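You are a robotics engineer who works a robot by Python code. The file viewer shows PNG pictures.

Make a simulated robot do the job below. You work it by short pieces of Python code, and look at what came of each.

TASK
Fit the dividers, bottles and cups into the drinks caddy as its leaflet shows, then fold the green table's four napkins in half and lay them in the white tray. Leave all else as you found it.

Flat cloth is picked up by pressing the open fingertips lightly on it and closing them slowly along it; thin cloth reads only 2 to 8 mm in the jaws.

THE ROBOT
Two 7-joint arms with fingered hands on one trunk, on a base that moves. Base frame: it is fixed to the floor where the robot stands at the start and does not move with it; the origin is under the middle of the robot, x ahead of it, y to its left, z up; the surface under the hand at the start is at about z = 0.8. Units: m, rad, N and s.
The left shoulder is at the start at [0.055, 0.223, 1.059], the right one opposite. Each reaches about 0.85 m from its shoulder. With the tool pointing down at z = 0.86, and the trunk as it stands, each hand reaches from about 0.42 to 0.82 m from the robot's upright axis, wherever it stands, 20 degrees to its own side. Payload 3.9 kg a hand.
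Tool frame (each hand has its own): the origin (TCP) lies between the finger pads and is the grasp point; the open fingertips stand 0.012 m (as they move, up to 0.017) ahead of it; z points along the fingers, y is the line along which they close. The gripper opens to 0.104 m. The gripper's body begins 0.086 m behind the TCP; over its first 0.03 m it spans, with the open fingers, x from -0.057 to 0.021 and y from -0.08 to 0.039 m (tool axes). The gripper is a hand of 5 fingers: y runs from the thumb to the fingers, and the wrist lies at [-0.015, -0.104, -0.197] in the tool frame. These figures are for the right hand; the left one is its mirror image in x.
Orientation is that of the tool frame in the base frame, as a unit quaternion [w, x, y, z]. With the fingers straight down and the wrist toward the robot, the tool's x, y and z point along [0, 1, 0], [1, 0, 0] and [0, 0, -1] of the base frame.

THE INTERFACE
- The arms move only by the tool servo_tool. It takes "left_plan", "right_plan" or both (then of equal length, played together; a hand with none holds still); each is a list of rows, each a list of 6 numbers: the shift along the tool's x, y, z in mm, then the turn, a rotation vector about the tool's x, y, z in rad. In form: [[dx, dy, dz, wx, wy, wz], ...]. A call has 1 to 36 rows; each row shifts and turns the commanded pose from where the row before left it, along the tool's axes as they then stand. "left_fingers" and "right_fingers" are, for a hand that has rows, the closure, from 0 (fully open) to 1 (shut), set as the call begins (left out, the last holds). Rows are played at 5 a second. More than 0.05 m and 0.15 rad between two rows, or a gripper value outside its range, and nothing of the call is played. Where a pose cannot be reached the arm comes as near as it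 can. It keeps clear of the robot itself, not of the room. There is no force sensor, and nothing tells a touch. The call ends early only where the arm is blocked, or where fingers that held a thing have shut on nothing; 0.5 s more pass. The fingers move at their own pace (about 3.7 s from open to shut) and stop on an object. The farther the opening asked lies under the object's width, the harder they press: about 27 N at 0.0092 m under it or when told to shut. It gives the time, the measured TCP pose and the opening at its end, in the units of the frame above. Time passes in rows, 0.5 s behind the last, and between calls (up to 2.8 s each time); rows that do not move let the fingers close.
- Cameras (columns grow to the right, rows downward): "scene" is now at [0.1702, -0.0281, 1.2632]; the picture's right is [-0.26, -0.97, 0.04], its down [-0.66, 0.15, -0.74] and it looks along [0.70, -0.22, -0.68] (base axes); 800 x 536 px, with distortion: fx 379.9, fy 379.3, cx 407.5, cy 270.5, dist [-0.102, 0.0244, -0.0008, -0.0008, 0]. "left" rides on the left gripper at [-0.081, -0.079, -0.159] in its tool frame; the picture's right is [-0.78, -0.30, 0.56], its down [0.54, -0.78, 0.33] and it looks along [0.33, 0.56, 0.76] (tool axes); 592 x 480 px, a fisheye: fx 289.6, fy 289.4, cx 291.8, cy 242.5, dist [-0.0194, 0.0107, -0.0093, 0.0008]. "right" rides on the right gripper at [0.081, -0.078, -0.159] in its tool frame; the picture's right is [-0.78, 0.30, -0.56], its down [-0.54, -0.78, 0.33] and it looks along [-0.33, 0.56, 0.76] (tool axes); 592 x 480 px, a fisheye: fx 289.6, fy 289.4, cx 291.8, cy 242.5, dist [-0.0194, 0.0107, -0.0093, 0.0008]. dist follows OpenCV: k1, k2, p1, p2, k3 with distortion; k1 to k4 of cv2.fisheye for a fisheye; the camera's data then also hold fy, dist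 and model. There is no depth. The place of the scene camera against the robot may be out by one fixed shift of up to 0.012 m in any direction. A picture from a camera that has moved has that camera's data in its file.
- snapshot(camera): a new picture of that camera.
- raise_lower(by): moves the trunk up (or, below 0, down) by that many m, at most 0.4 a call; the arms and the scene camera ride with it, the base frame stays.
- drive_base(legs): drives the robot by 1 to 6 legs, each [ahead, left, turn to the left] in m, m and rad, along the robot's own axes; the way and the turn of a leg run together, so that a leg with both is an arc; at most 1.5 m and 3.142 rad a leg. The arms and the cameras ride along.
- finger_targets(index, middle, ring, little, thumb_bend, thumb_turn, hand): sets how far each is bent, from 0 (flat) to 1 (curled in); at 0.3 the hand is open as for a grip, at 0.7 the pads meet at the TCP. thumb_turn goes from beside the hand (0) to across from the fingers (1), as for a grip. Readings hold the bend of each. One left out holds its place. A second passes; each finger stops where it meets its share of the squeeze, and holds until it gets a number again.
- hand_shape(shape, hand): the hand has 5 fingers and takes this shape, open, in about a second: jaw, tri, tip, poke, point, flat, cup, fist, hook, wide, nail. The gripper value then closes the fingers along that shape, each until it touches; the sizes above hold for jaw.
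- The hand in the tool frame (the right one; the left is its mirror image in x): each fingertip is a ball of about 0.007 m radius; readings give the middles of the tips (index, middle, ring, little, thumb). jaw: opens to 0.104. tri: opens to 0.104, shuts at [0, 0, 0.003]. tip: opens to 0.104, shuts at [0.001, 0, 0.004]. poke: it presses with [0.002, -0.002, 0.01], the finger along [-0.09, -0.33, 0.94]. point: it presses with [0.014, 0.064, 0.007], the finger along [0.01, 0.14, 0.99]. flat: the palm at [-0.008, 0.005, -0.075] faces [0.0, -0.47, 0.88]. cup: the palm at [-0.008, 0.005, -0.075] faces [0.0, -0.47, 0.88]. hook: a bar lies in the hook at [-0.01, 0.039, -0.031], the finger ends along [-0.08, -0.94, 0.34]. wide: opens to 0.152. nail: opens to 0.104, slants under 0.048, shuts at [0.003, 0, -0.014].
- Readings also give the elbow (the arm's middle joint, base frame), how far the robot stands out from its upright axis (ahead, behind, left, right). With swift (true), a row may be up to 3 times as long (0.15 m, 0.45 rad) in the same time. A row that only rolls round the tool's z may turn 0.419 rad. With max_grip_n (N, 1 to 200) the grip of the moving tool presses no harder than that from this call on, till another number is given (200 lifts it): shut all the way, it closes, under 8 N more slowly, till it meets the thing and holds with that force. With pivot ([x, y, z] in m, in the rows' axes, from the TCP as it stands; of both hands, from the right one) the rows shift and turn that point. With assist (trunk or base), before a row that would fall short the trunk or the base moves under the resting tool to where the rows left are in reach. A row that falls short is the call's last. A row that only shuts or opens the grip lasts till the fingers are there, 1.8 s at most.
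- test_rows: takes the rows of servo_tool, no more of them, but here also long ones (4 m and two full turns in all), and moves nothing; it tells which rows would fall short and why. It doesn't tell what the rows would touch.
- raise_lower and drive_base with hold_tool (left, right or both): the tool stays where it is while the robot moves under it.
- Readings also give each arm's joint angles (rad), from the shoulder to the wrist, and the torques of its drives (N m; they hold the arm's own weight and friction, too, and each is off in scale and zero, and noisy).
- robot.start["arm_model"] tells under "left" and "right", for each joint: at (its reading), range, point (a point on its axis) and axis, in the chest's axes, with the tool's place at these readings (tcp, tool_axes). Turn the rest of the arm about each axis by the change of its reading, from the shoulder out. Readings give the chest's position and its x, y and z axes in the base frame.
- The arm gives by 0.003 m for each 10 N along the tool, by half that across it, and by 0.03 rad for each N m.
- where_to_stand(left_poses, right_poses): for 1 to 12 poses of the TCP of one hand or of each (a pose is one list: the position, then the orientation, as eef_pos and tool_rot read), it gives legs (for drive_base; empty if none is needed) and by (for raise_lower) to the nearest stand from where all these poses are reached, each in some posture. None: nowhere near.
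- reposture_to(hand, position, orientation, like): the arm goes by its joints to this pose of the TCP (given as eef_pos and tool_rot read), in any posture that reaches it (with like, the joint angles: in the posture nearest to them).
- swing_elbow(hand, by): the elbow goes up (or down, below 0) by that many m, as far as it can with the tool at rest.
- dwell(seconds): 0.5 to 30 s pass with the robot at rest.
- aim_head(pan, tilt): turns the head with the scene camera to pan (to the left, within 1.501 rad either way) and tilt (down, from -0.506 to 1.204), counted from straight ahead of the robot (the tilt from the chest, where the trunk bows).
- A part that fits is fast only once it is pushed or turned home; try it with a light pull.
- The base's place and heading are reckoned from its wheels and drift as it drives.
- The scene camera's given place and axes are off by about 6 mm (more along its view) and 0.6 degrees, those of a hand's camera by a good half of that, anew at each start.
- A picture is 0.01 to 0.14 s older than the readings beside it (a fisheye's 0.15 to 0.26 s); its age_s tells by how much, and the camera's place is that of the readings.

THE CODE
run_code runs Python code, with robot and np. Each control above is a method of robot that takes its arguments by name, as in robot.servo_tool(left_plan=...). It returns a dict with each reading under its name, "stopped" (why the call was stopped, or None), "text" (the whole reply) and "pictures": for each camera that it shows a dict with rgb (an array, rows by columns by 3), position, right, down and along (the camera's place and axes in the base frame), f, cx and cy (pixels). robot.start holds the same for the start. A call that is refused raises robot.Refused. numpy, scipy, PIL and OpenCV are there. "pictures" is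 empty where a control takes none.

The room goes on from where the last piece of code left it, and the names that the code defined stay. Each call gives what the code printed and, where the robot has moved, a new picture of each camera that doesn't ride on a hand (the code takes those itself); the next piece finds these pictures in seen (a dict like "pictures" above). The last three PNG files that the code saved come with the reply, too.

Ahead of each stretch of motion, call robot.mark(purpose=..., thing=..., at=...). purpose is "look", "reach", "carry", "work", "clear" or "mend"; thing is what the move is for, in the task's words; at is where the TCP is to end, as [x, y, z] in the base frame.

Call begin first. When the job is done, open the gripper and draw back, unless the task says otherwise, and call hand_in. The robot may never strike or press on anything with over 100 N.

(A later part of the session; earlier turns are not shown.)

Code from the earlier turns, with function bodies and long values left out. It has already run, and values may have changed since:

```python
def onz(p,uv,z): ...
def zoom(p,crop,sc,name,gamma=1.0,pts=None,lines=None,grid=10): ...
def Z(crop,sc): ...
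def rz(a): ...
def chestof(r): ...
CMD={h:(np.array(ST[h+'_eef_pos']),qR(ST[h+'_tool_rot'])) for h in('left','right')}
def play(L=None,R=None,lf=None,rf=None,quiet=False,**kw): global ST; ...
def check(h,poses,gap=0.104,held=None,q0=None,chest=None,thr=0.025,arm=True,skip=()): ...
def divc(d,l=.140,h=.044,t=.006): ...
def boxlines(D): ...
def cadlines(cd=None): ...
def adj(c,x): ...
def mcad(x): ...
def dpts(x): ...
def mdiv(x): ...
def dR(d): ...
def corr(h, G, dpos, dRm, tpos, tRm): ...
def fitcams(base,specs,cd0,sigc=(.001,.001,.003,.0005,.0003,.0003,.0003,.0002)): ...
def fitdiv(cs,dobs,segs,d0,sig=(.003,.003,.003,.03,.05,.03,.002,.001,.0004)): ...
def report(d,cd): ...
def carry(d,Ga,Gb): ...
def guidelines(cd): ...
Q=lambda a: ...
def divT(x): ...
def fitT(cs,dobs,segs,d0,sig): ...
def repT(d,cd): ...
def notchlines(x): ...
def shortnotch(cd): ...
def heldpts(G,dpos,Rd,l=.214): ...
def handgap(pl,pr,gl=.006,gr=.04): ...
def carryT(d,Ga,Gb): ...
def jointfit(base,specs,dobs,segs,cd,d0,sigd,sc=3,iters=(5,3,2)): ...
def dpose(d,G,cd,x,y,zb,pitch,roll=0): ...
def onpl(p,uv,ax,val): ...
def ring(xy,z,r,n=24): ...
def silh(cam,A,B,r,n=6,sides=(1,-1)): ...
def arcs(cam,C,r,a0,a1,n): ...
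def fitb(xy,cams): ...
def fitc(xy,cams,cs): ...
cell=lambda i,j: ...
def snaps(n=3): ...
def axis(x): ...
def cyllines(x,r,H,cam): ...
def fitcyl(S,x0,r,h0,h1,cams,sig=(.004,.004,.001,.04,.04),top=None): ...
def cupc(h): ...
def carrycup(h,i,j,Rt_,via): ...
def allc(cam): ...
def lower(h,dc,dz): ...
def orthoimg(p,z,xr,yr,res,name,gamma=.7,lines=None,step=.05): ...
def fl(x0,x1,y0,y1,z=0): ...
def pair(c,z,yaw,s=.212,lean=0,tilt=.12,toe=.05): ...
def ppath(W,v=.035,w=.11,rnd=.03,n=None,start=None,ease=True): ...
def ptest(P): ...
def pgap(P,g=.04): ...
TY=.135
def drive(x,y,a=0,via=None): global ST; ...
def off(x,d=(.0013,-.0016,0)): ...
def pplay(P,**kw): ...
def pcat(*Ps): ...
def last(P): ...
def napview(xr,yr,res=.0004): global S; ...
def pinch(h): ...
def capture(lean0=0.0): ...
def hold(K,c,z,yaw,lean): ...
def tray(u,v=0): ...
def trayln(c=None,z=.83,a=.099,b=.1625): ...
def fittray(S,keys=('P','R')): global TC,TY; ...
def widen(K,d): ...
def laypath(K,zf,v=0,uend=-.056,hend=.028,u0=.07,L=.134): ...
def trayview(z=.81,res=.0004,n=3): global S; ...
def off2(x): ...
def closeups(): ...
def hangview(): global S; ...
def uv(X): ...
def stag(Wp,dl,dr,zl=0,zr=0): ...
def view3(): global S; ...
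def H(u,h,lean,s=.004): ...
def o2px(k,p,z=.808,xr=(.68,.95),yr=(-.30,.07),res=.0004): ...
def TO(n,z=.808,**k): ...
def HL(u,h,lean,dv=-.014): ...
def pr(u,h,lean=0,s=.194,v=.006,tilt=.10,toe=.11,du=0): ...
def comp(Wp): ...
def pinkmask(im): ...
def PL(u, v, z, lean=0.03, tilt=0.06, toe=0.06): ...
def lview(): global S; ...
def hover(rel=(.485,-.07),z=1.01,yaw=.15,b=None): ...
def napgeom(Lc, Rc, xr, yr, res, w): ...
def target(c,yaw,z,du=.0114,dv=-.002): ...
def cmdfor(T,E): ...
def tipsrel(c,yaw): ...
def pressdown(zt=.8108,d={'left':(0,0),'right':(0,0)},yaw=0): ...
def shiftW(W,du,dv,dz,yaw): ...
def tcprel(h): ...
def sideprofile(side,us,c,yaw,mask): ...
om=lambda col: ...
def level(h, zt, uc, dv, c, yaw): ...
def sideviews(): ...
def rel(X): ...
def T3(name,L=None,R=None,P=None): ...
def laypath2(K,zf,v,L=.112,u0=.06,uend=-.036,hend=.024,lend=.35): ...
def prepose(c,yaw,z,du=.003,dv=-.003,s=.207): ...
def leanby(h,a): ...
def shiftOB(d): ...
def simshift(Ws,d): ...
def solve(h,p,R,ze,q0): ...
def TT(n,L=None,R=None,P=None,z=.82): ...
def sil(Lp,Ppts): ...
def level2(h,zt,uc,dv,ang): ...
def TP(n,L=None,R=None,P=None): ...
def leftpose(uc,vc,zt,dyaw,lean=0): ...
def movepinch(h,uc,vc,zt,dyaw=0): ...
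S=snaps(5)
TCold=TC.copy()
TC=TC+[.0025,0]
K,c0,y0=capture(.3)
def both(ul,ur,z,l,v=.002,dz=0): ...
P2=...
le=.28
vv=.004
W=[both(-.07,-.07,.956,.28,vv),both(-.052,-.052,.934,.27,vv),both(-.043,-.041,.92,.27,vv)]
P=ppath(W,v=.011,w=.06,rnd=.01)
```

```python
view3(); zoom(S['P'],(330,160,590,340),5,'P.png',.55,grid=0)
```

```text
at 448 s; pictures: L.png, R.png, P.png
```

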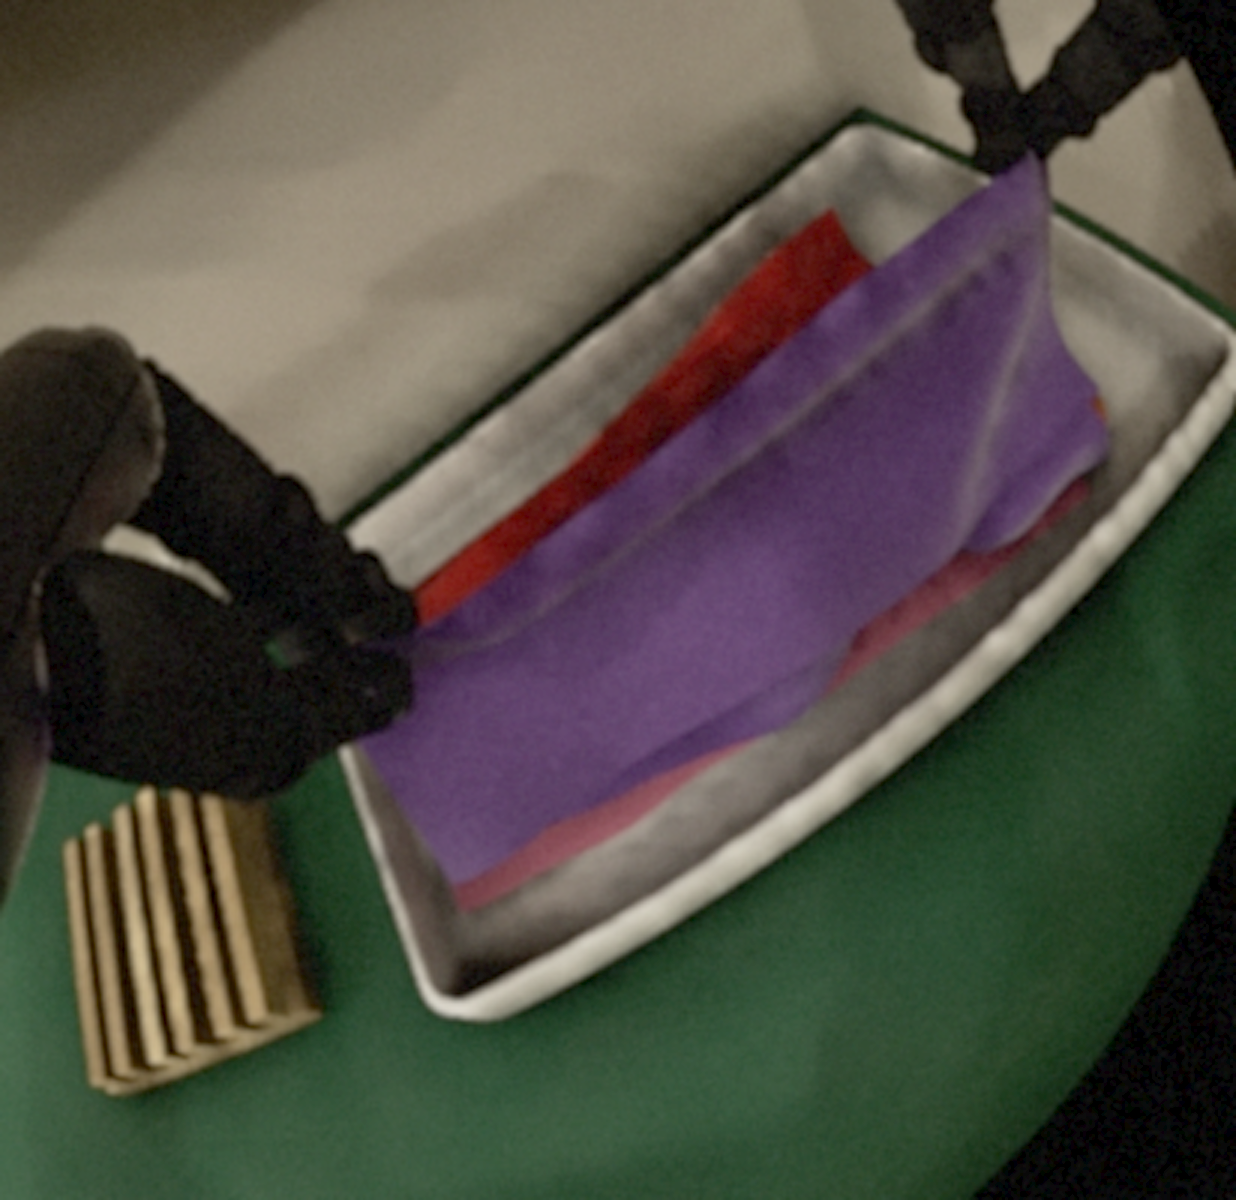

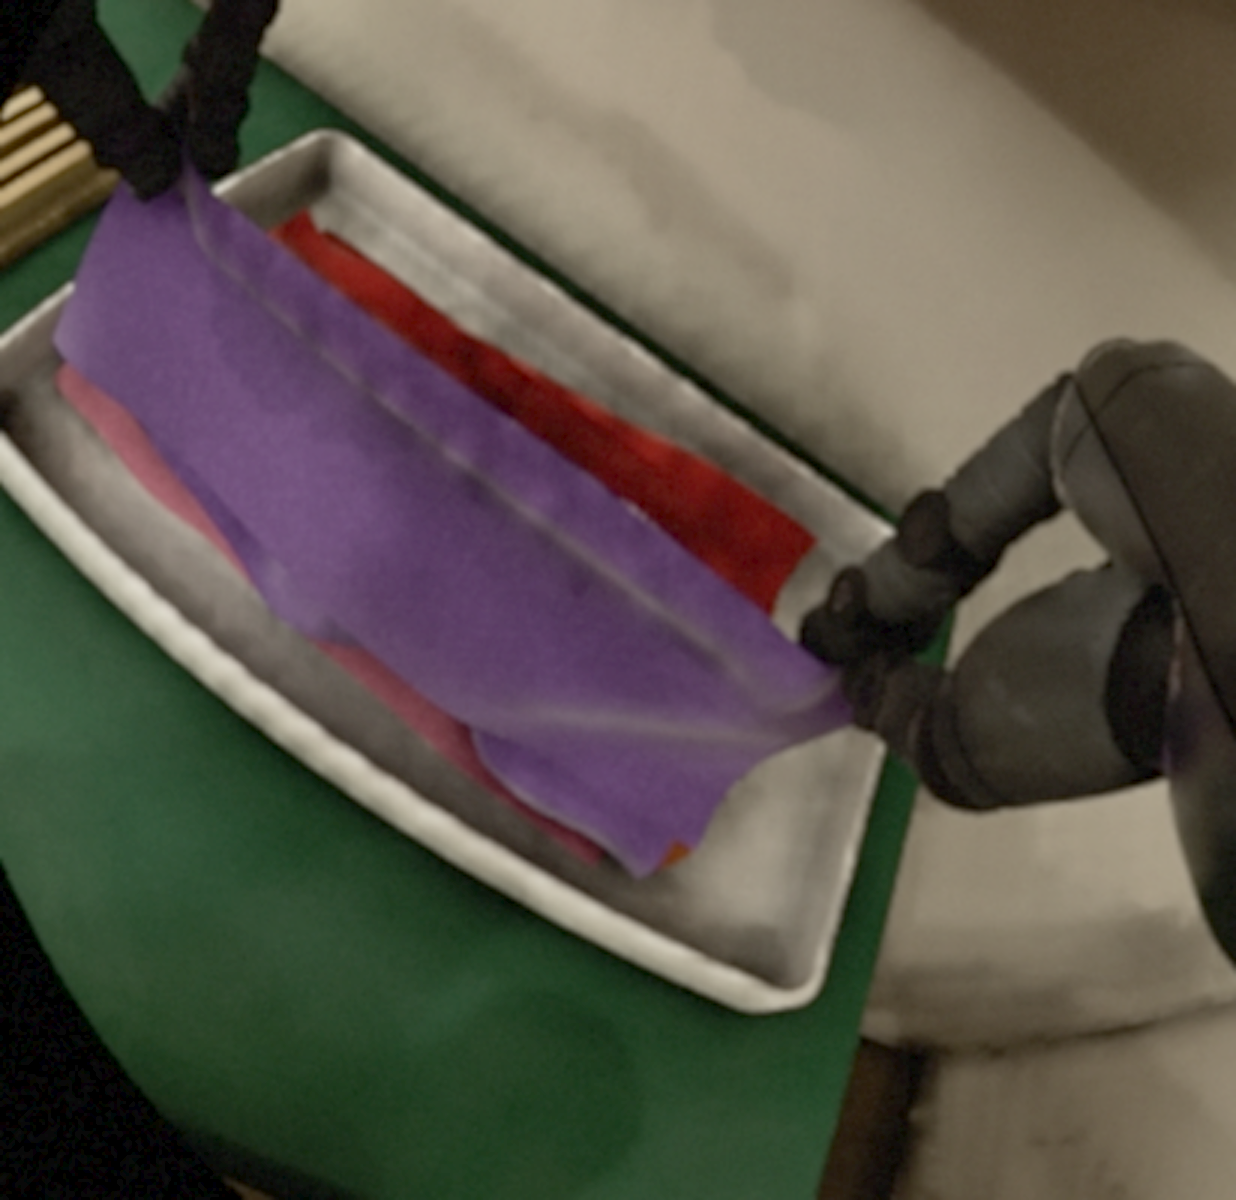

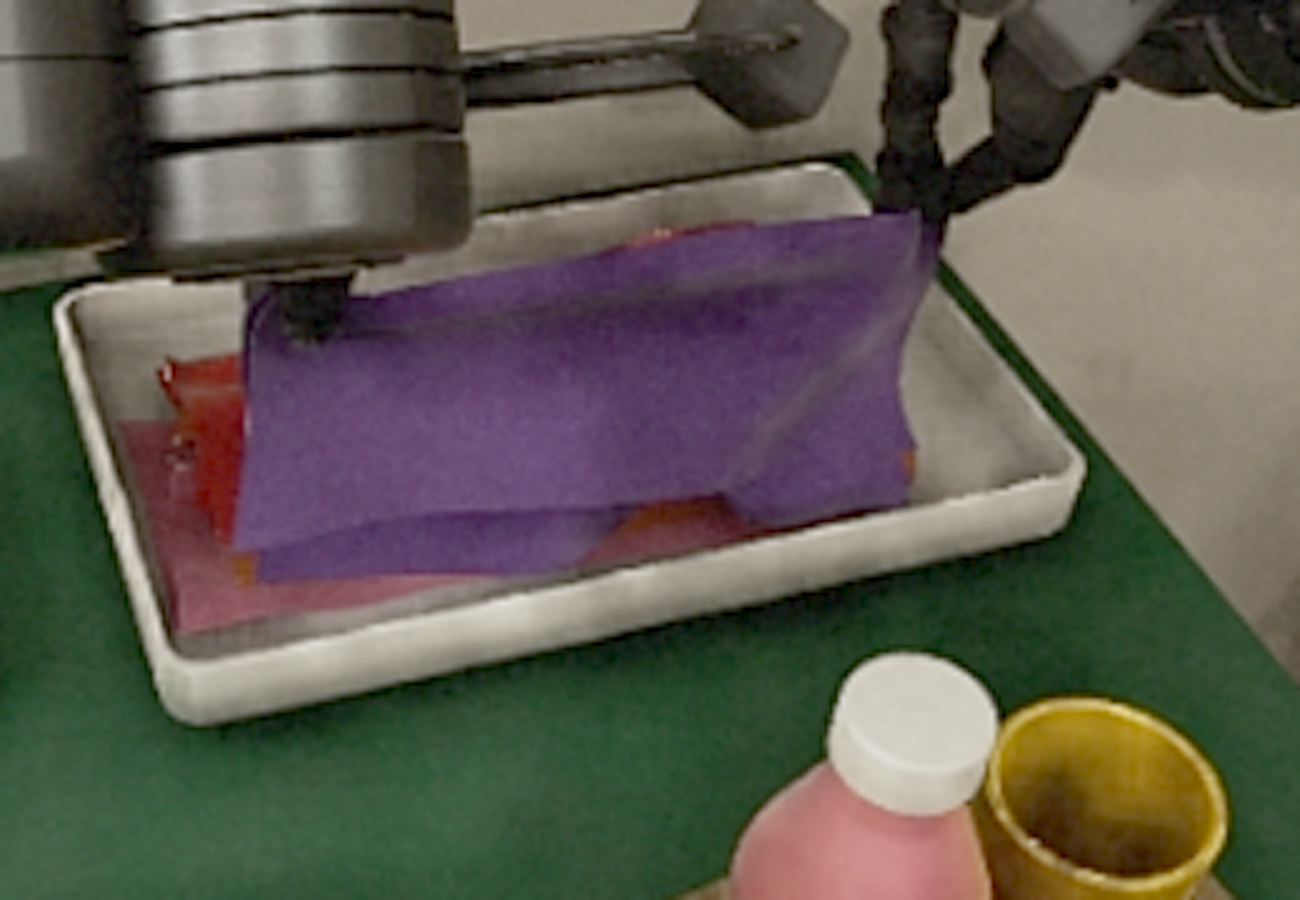

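```python
zl=Z((180,80),3); zr=Z((0,80),3); zp=Z((330,160),5)
def rel(X): return uv(X).round(4)
T3('NL',(455,885),(52,342),(236,548)); T3('NR',(1100,398),(697,845),(916,450)); T3('FR',(1110,455),(642,879),(905,503))
for n,p in[('FL',(257,583)),('mid',(560,573)),('notchL',(625,520)),('notchR',(725,497)),('r',(760,530))]: print(n,rel(np.ravel(onz(S['P'],zp(*p),.812))))
```

```text
NL [-0.0673  0.1356  0.8472] [array([ 1. , -0.3]), array([-0.1, -1.2]), array([-0. ,  0.3])] dist to pinches 0.0812 0.2479
NR [-0.0605 -0.1111  0.8196] [array([-0.4, -1.8]), array([-1.1,  0.6]), array([0. , 0.3])] dist to pinches 0.2399 0.1025
FR [-0.0737 -0.1025  0.8084] [array([ 0.2, -0.5]), array([-0.5, -0.6]), array([0.2, 0.2])] dist to pinches 0.2384 0.116
FL [-0.0496  0.1258  0.812 ]
mid [-0.0738  0.0281  0.812 ]
notchL [-0.0563 -0.0024  0.812 ]
notchR [-0.0555 -0.0403  0.812 ]
r [-0.0741 -0.045   0.812 ]
at 448 s; pictures: none, as the robot has not moved
```

```python
W=[both(-.022,-.018,.895,.27,vv),both(.004,.013,.866,le+.02,vv),both(.025,.039,.845,le,vv,.002),both(.031,.048,.837,le,vv,.003)]
P=ppath(W,v=.012,w=.06,rnd=.012)
t_=ptest(P); print(len(P['left']),t_[:60]); assert t_.startswith('every')
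pplay(P); print(uv(pinch('left')),uv(pinch('right')))
```

```text
12 every row is in reach
left fingertips at the last pose, as n
left pos [0.8502 0.0286 0.8447] err mm [-0.2 -1.   0.7] rot err [ 0.004 -0.001  0.001] gap 0.0 elbow [0.544, 0.3, 1.069] 
   q [1.792, 0.131, -1.819, 1.271, 0.747, -1.098, 1.515] tq [19.39, 1.3, 3.95, -1.32, -1.14, -0.65, -0.21]
right pos [ 0.8988 -0.1718  0.8369] err mm [-0.5  0.6 -0.7] rot err [ 0.005  0.005 -0.001] gap 0.0029 elbow [0.494, -0.338, 1.117] 
   q [-1.14, 2.555, 0.855, 1.208, 1.573, -0.258, 0.562] tq [19.63, -0.09, 4.81, -3.95, -0.51, 0.64, -0.02]
[0.031  0.1064 0.8396] [ 0.0473 -0.1002  0.8363]
at 451 s; pictures: scene
```

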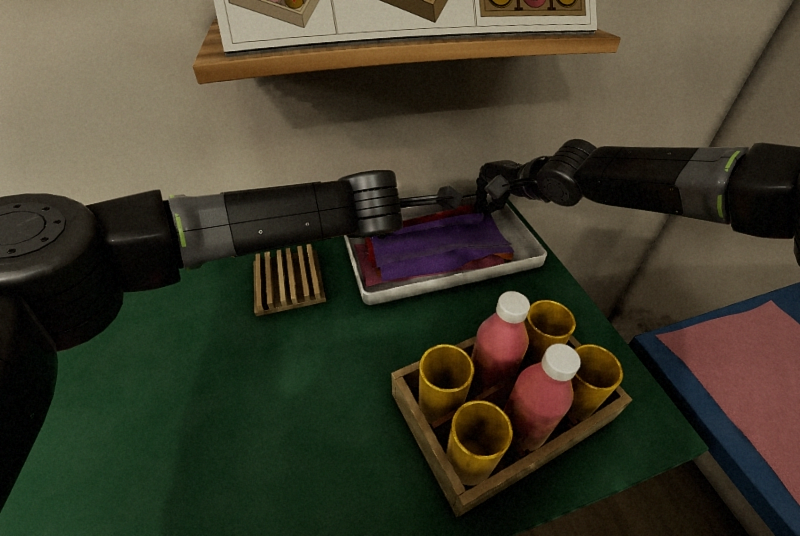

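```python
view3(); zoom(S['P'],(330,160,590,340),5,'P.png',.55,grid=0)
```

```text
at 451 s; pictures: L.png, R.png, P.png
```

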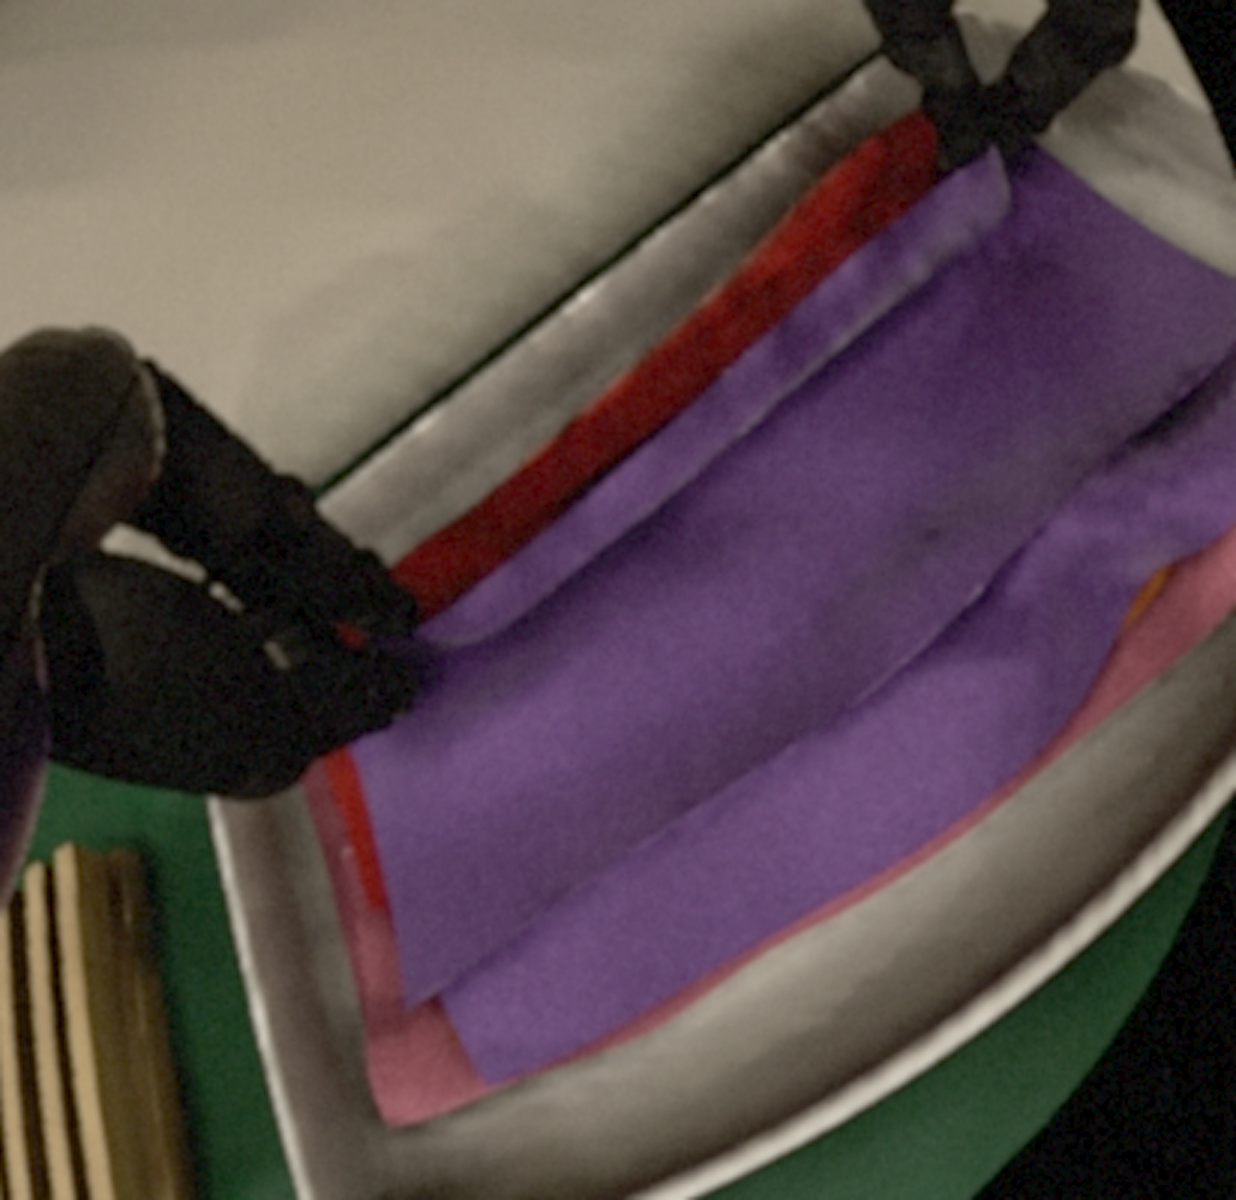

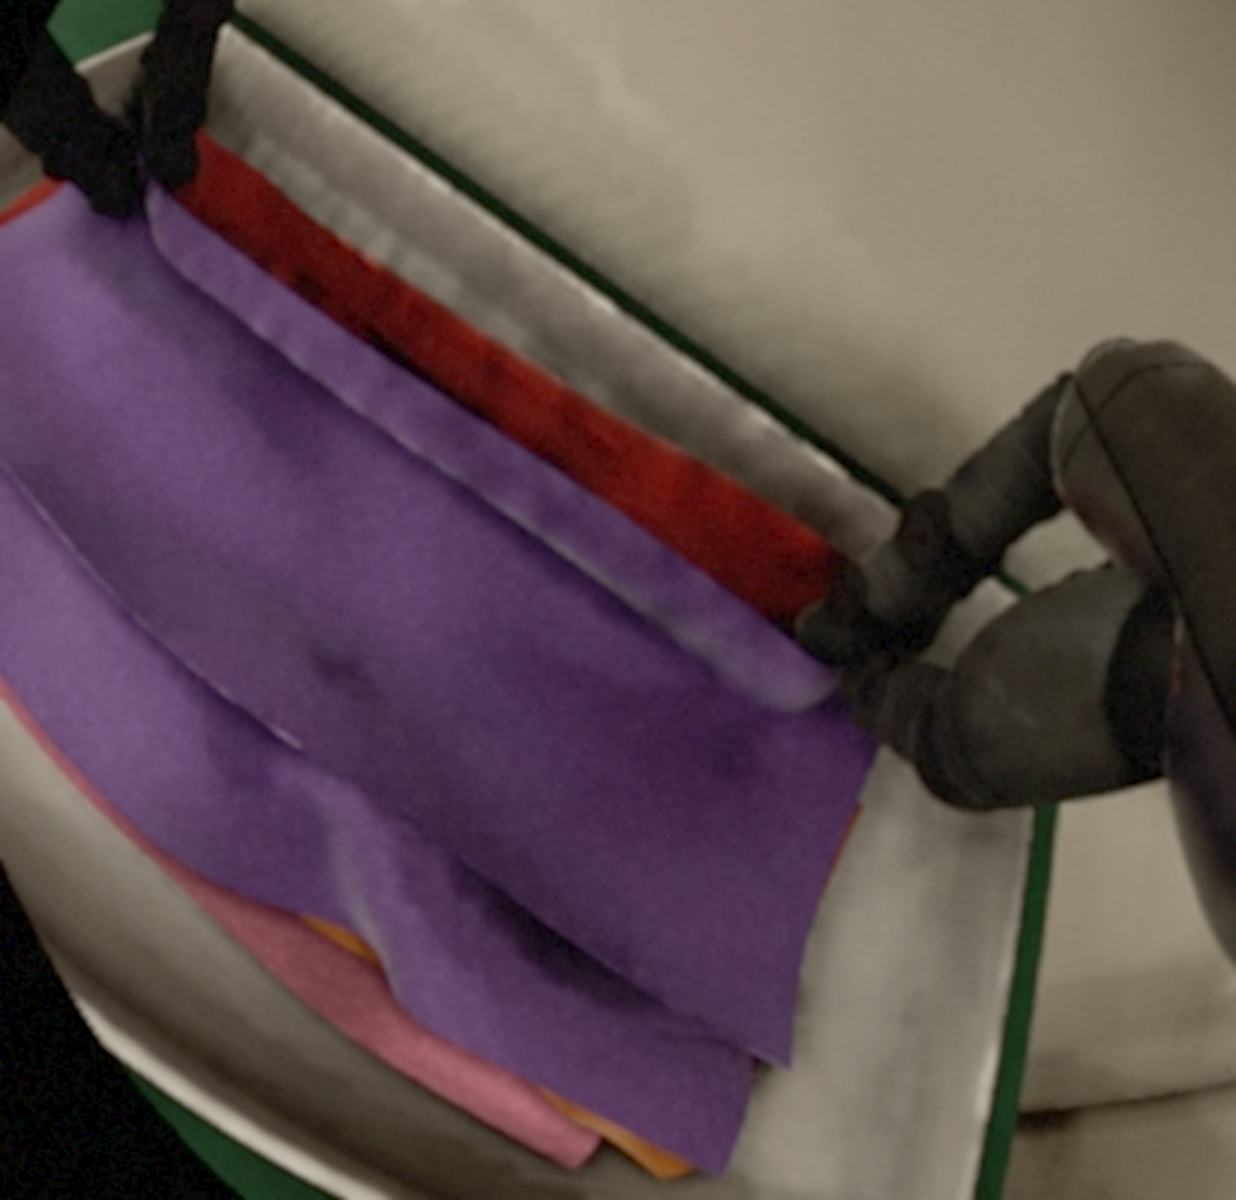

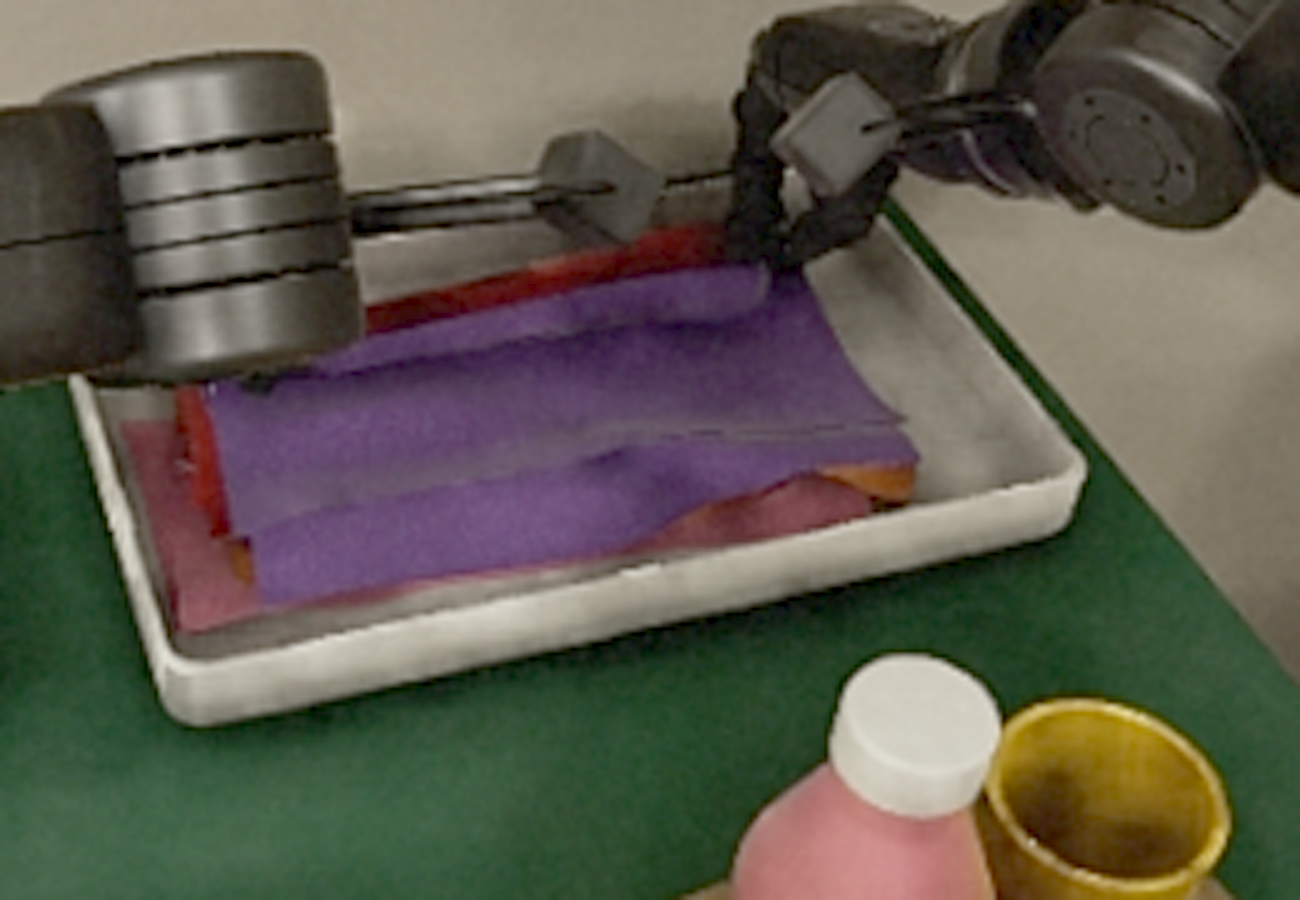

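```python
import inspect
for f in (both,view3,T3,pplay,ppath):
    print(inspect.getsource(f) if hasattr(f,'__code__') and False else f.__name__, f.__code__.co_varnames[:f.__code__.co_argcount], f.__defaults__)
print(vv,le,TC,TY)
for h in ('left','right'):
    print(h, uv(pinch(h)), pinch(h))
view3()
```

```text
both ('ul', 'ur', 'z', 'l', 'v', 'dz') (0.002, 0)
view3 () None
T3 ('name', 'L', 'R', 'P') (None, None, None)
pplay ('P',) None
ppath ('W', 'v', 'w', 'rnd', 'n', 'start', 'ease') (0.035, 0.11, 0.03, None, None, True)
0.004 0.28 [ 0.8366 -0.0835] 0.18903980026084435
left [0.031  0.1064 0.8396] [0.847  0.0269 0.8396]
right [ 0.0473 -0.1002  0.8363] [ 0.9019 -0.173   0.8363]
at 451 s; pictures: L.png, R.png, P.png
```

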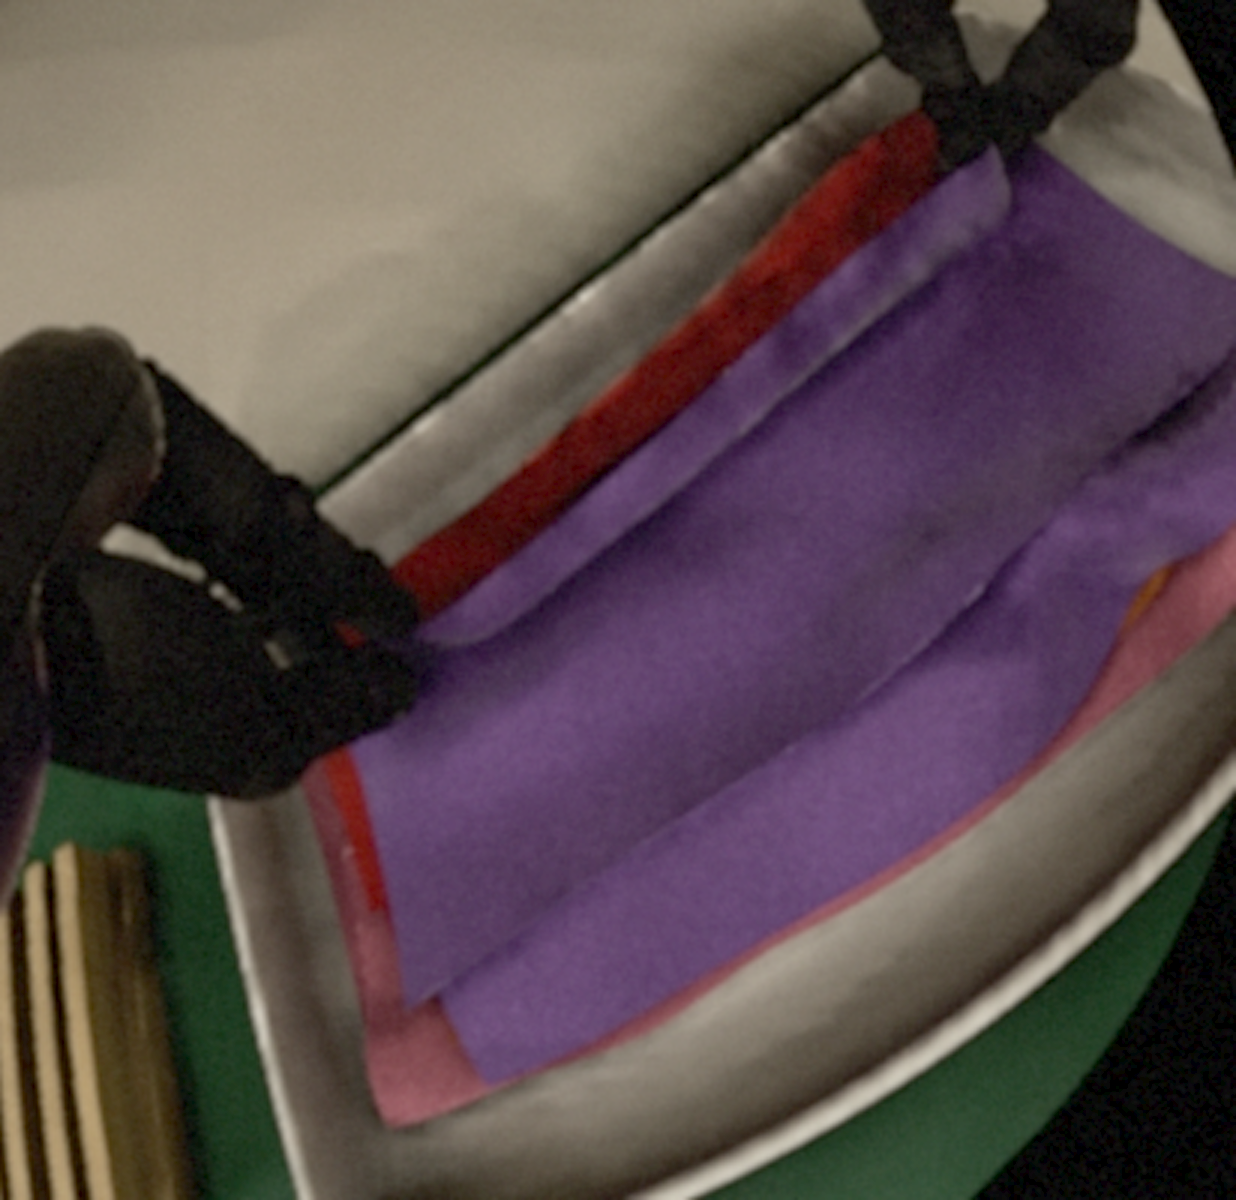

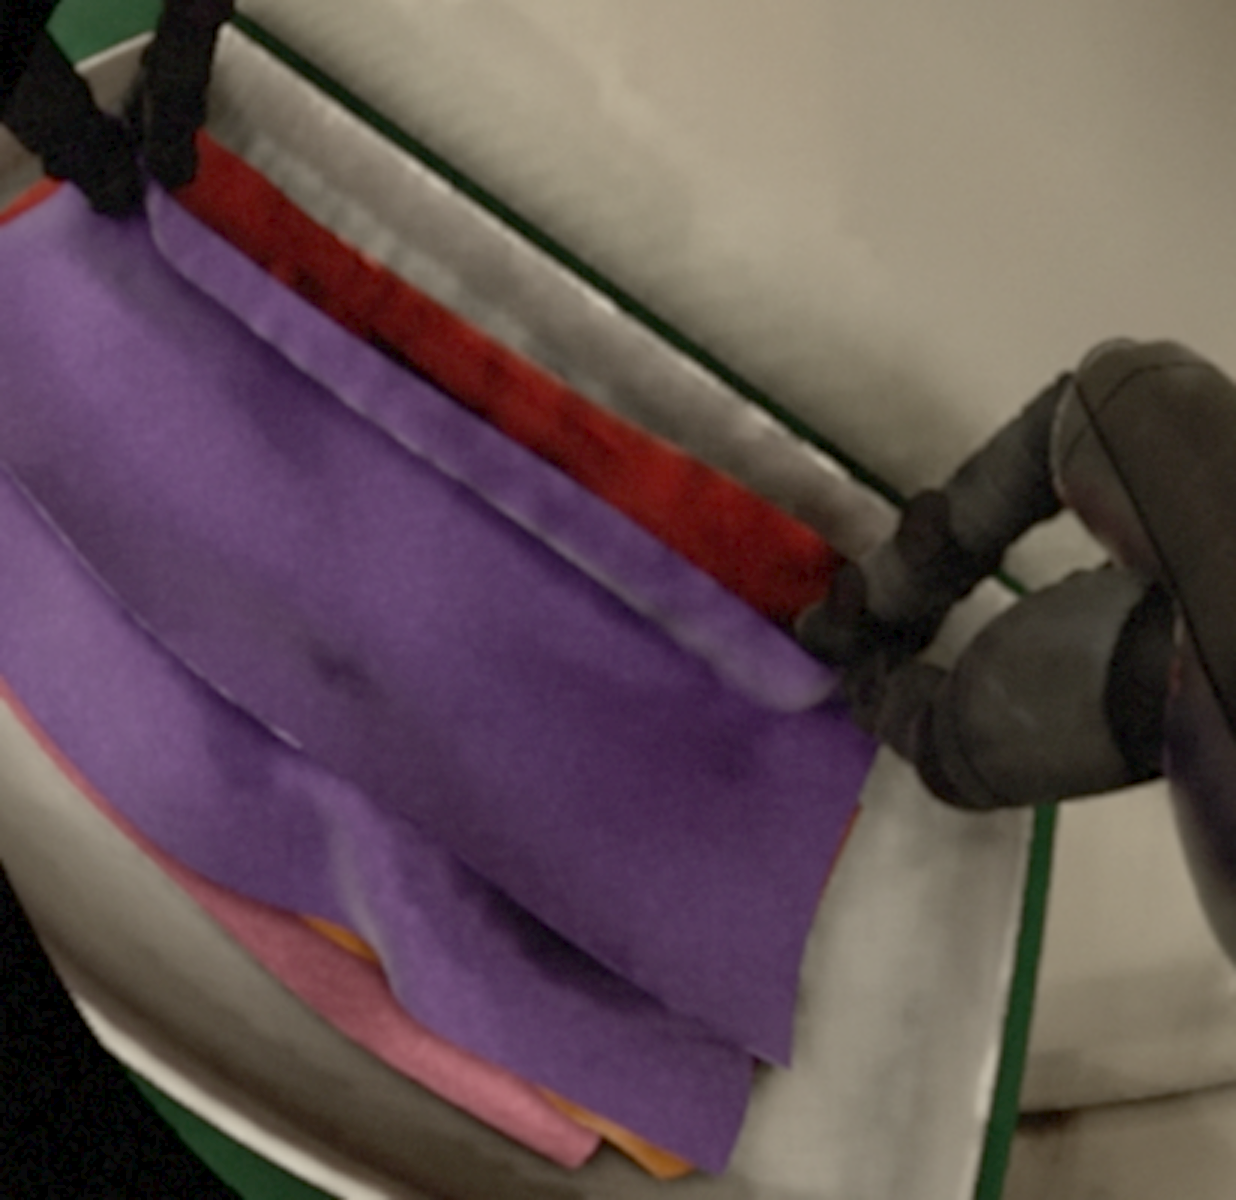

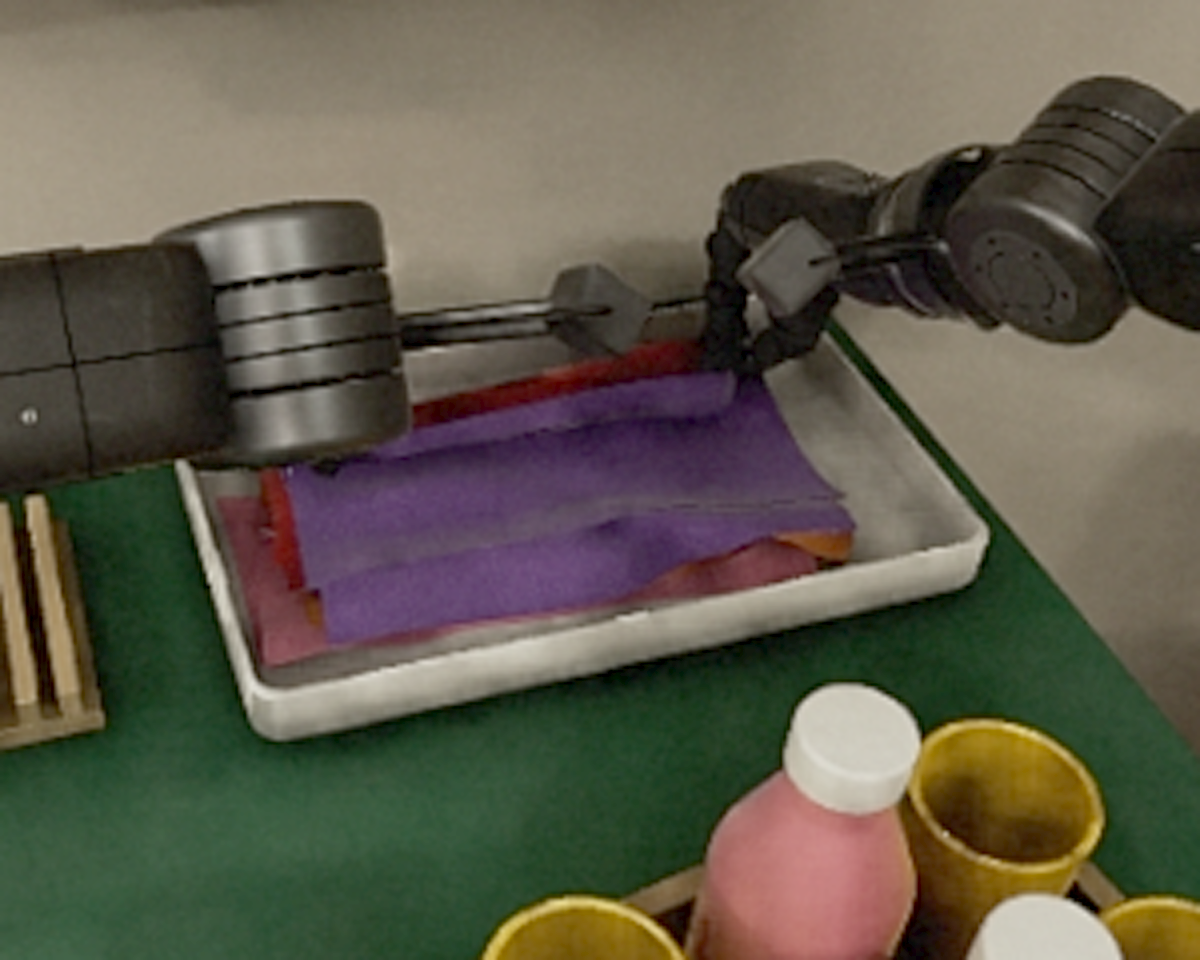

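```python
T3('top left',L=(408,1008),P=(308,588))
T3('bot left',L=(487,1088),P=(330,643))
T3('top right',R=(790,1066),P=(846,497))
T3('bot right',R=(724,1173),P=(857,528))
T3('pink left',L=(388,1125),P=(266,665))
T3('pink right',R=(578,1165),P=(815,572))
```

```text
top left [-0.0524  0.1191  0.8257] [array([22.4, 10.7]), array([-6. , -6.4])] dist to pinches 0.0854 0.2412
bot left [-0.0689  0.1165  0.8119] [array([19.9,  6.7]), array([-6. , -4.8])] dist to pinches 0.1041 0.2471
top right [-0.0338 -0.1211  0.7801] [array([-21.1,  -9.1]), array([ 7.9, -3.4])] dist to pinches 0.244 0.1009
bot right [-0.0654 -0.1055  0.7965] [array([-23. , -10.9]), array([ 8. , -3.2])] dist to pinches 0.2368 0.1197
pink left [-0.0701  0.1388  0.8127] [array([21.1,  9.3]), array([-6.4, -6.1])] dist to pinches 0.1095 0.2673
pink right [-0.073  -0.0848  0.7825] [array([-15.7, -11.7]), array([ 6.6, -1.3])] dist to pinches 0.2251 0.1327
at 451 s; pictures: none, as the robot has not moved
```

```python
import dis
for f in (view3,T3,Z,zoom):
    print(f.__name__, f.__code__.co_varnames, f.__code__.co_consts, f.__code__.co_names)
print(zl((0,0)) if callable(zl) else zl)
```

```text
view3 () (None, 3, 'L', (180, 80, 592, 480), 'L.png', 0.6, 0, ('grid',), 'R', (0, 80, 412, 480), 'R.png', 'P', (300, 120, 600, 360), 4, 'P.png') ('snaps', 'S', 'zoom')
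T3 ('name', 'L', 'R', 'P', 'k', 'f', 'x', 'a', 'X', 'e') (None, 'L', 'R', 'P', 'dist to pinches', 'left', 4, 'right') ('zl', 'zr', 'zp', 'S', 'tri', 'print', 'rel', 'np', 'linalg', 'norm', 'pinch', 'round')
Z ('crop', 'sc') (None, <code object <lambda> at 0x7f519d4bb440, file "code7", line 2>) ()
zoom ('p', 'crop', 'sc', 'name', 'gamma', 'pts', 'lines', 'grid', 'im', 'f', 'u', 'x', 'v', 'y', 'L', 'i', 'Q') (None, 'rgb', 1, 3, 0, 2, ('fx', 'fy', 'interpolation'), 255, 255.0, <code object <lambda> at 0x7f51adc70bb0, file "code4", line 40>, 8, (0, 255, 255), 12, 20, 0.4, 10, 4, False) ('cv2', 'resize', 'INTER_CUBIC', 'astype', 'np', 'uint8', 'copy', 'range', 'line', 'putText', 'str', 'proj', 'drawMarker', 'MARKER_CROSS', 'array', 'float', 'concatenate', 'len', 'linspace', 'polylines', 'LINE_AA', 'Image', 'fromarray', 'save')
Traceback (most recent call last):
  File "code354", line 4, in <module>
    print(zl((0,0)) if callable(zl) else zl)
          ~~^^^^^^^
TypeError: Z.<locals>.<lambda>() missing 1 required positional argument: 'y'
at 451 s; pictures: none, as the robot has not moved
```

```python
zp=Z((300,120),4)
T3('top left',L=(408,1008),P=(308,588))
T3('bot left',L=(487,1088),P=(330,643))
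T3('top right',R=(790,1066),P=(846,497))
T3('bot right',R=(724,1173),P=(857,528))
T3('pink left',L=(388,1125),P=(266,665))
T3('pink right',R=(578,1165),P=(815,572))
```

```text
top left [-0.04    0.1302  0.8265] [array([-0.3, -0.1]), array([0.1, 0.1])] dist to pinches 0.076 0.2466
bot left [-0.0596  0.1266  0.8126] [array([-0.1, -0. ]), array([0., 0.])] dist to pinches 0.0967 0.2518
top right [-0.0432 -0.1176  0.8184] [array([-0.9, -0.5]), array([ 0.3, -0.1])] dist to pinches 0.2369 0.0939
bot right [-0.0692 -0.1075  0.8246] [array([-0.9, -0.5]), array([ 0.3, -0.1])] dist to pinches 0.2367 0.1173
pink left [-0.0583  0.1539  0.8071] [array([0.9, 0.4]), array([-0.3, -0.3])] dist to pinches 0.1062 0.2767
pink right [-0.0765 -0.0866  0.8105] [array([-1.4, -1.1]), array([ 0.5, -0.1])] dist to pinches 0.2229 0.1272
at 451 s; pictures: none, as the robot has not moved
```

```python
dis.dis(both)
print(CMD)
print(both(.031,.047,.838,.28,vv))
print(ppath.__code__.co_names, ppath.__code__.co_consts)
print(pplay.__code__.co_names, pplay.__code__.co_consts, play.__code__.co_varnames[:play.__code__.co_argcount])
```

```text
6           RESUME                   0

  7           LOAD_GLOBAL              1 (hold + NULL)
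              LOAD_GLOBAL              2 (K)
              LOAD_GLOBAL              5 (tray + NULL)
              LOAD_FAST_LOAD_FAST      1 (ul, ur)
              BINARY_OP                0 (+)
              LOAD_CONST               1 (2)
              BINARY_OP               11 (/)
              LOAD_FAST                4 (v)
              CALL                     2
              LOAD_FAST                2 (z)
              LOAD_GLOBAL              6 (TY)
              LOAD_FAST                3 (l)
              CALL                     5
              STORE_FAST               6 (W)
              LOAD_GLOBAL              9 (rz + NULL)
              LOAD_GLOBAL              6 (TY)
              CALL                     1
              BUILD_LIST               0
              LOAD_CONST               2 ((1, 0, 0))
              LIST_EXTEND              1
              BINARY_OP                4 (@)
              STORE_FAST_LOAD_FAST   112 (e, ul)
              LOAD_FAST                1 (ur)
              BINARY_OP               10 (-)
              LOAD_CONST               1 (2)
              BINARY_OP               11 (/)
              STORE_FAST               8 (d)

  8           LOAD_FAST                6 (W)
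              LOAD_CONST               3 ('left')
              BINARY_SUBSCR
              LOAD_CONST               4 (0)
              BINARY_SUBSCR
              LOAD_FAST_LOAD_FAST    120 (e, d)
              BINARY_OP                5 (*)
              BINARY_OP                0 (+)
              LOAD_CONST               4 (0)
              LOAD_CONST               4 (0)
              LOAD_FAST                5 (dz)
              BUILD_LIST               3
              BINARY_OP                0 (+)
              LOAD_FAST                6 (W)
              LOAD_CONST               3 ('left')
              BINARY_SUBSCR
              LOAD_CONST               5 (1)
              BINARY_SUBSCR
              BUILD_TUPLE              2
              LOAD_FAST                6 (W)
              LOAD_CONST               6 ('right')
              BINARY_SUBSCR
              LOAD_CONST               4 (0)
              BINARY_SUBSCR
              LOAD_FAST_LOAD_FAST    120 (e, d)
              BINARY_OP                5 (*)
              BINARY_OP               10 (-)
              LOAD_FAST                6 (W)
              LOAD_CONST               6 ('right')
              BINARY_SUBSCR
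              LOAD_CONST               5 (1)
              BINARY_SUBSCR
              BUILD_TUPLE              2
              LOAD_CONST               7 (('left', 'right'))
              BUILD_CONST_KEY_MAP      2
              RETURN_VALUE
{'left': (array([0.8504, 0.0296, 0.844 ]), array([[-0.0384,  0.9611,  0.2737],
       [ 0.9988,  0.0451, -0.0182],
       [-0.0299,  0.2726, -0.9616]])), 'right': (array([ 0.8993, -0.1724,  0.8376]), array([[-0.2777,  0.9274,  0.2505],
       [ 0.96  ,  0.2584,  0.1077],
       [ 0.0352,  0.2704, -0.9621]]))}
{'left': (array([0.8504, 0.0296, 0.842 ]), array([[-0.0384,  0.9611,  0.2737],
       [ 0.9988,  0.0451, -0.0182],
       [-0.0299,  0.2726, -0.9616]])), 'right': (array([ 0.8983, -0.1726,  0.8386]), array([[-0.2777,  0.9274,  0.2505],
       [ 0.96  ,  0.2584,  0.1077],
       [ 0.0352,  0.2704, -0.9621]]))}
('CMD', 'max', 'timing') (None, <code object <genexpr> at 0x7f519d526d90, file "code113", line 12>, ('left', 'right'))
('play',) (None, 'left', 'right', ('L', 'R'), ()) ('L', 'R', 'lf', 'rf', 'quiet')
at 451 s; pictures: none, as the robot has not moved
```

```python
eu=rz(TY)@np.array([1.,0,0])
W={'left':(CMD['left'][0]-eu*.012+[0,0,-.003],CMD['left'][1]),'right':(CMD['right'][0]-eu*.016+[0,0,-.002],CMD['right'][1])}
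P={h:[(CMD[h][0]+(W[h][0]-CMD[h][0])*t,CMD[h][1]) for t in (.2,.5,.8,1.)] for h in W}
robot.mark(purpose='work',thing='purple napkin',at=[float(x) for x in W['right'][0]])
r=pplay(P)
for h in ('left','right'): print(h,uv(pinch(h)))
```

```text
left pos [0.8382 0.0263 0.8419] err mm [-0.5 -1.1  0.9] rot err [ 0.004 -0.001  0.004] gap 0.0 elbow [0.544, 0.304, 1.068] 
   q [1.789, 0.141, -1.819, 1.326, 0.726, -1.131, 1.55] tq [19.44, 1.48, 4.05, -1.27, -0.97, -0.66, -0.29]
right pos [ 0.8837 -0.1751  0.8359] err mm [0.1 0.3 0.3] rot err [ 0.005  0.002 -0.004] gap 0.0029 elbow [0.486, -0.348, 1.126] 
   q [-1.096, 2.525, 0.806, 1.295, 1.407, -0.237, 0.747] tq [19.13, 0.48, 5.17, -3.77, -0.52, 0.23, -0.04]
left [0.0188 0.1064 0.8368]
right [ 0.0319 -0.1006  0.8353]
at 453 s; pictures: scene
```

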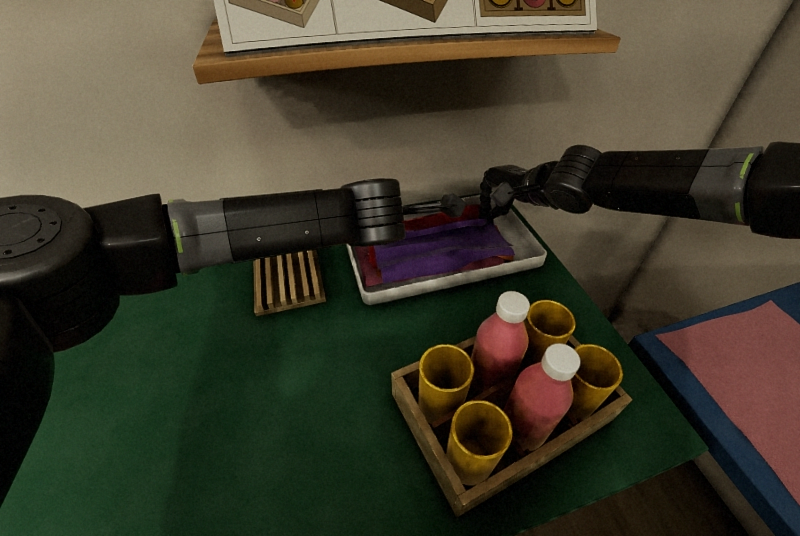

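```python
view3()
```

```text
at 453 s; pictures: L.png, R.png, P.png
```

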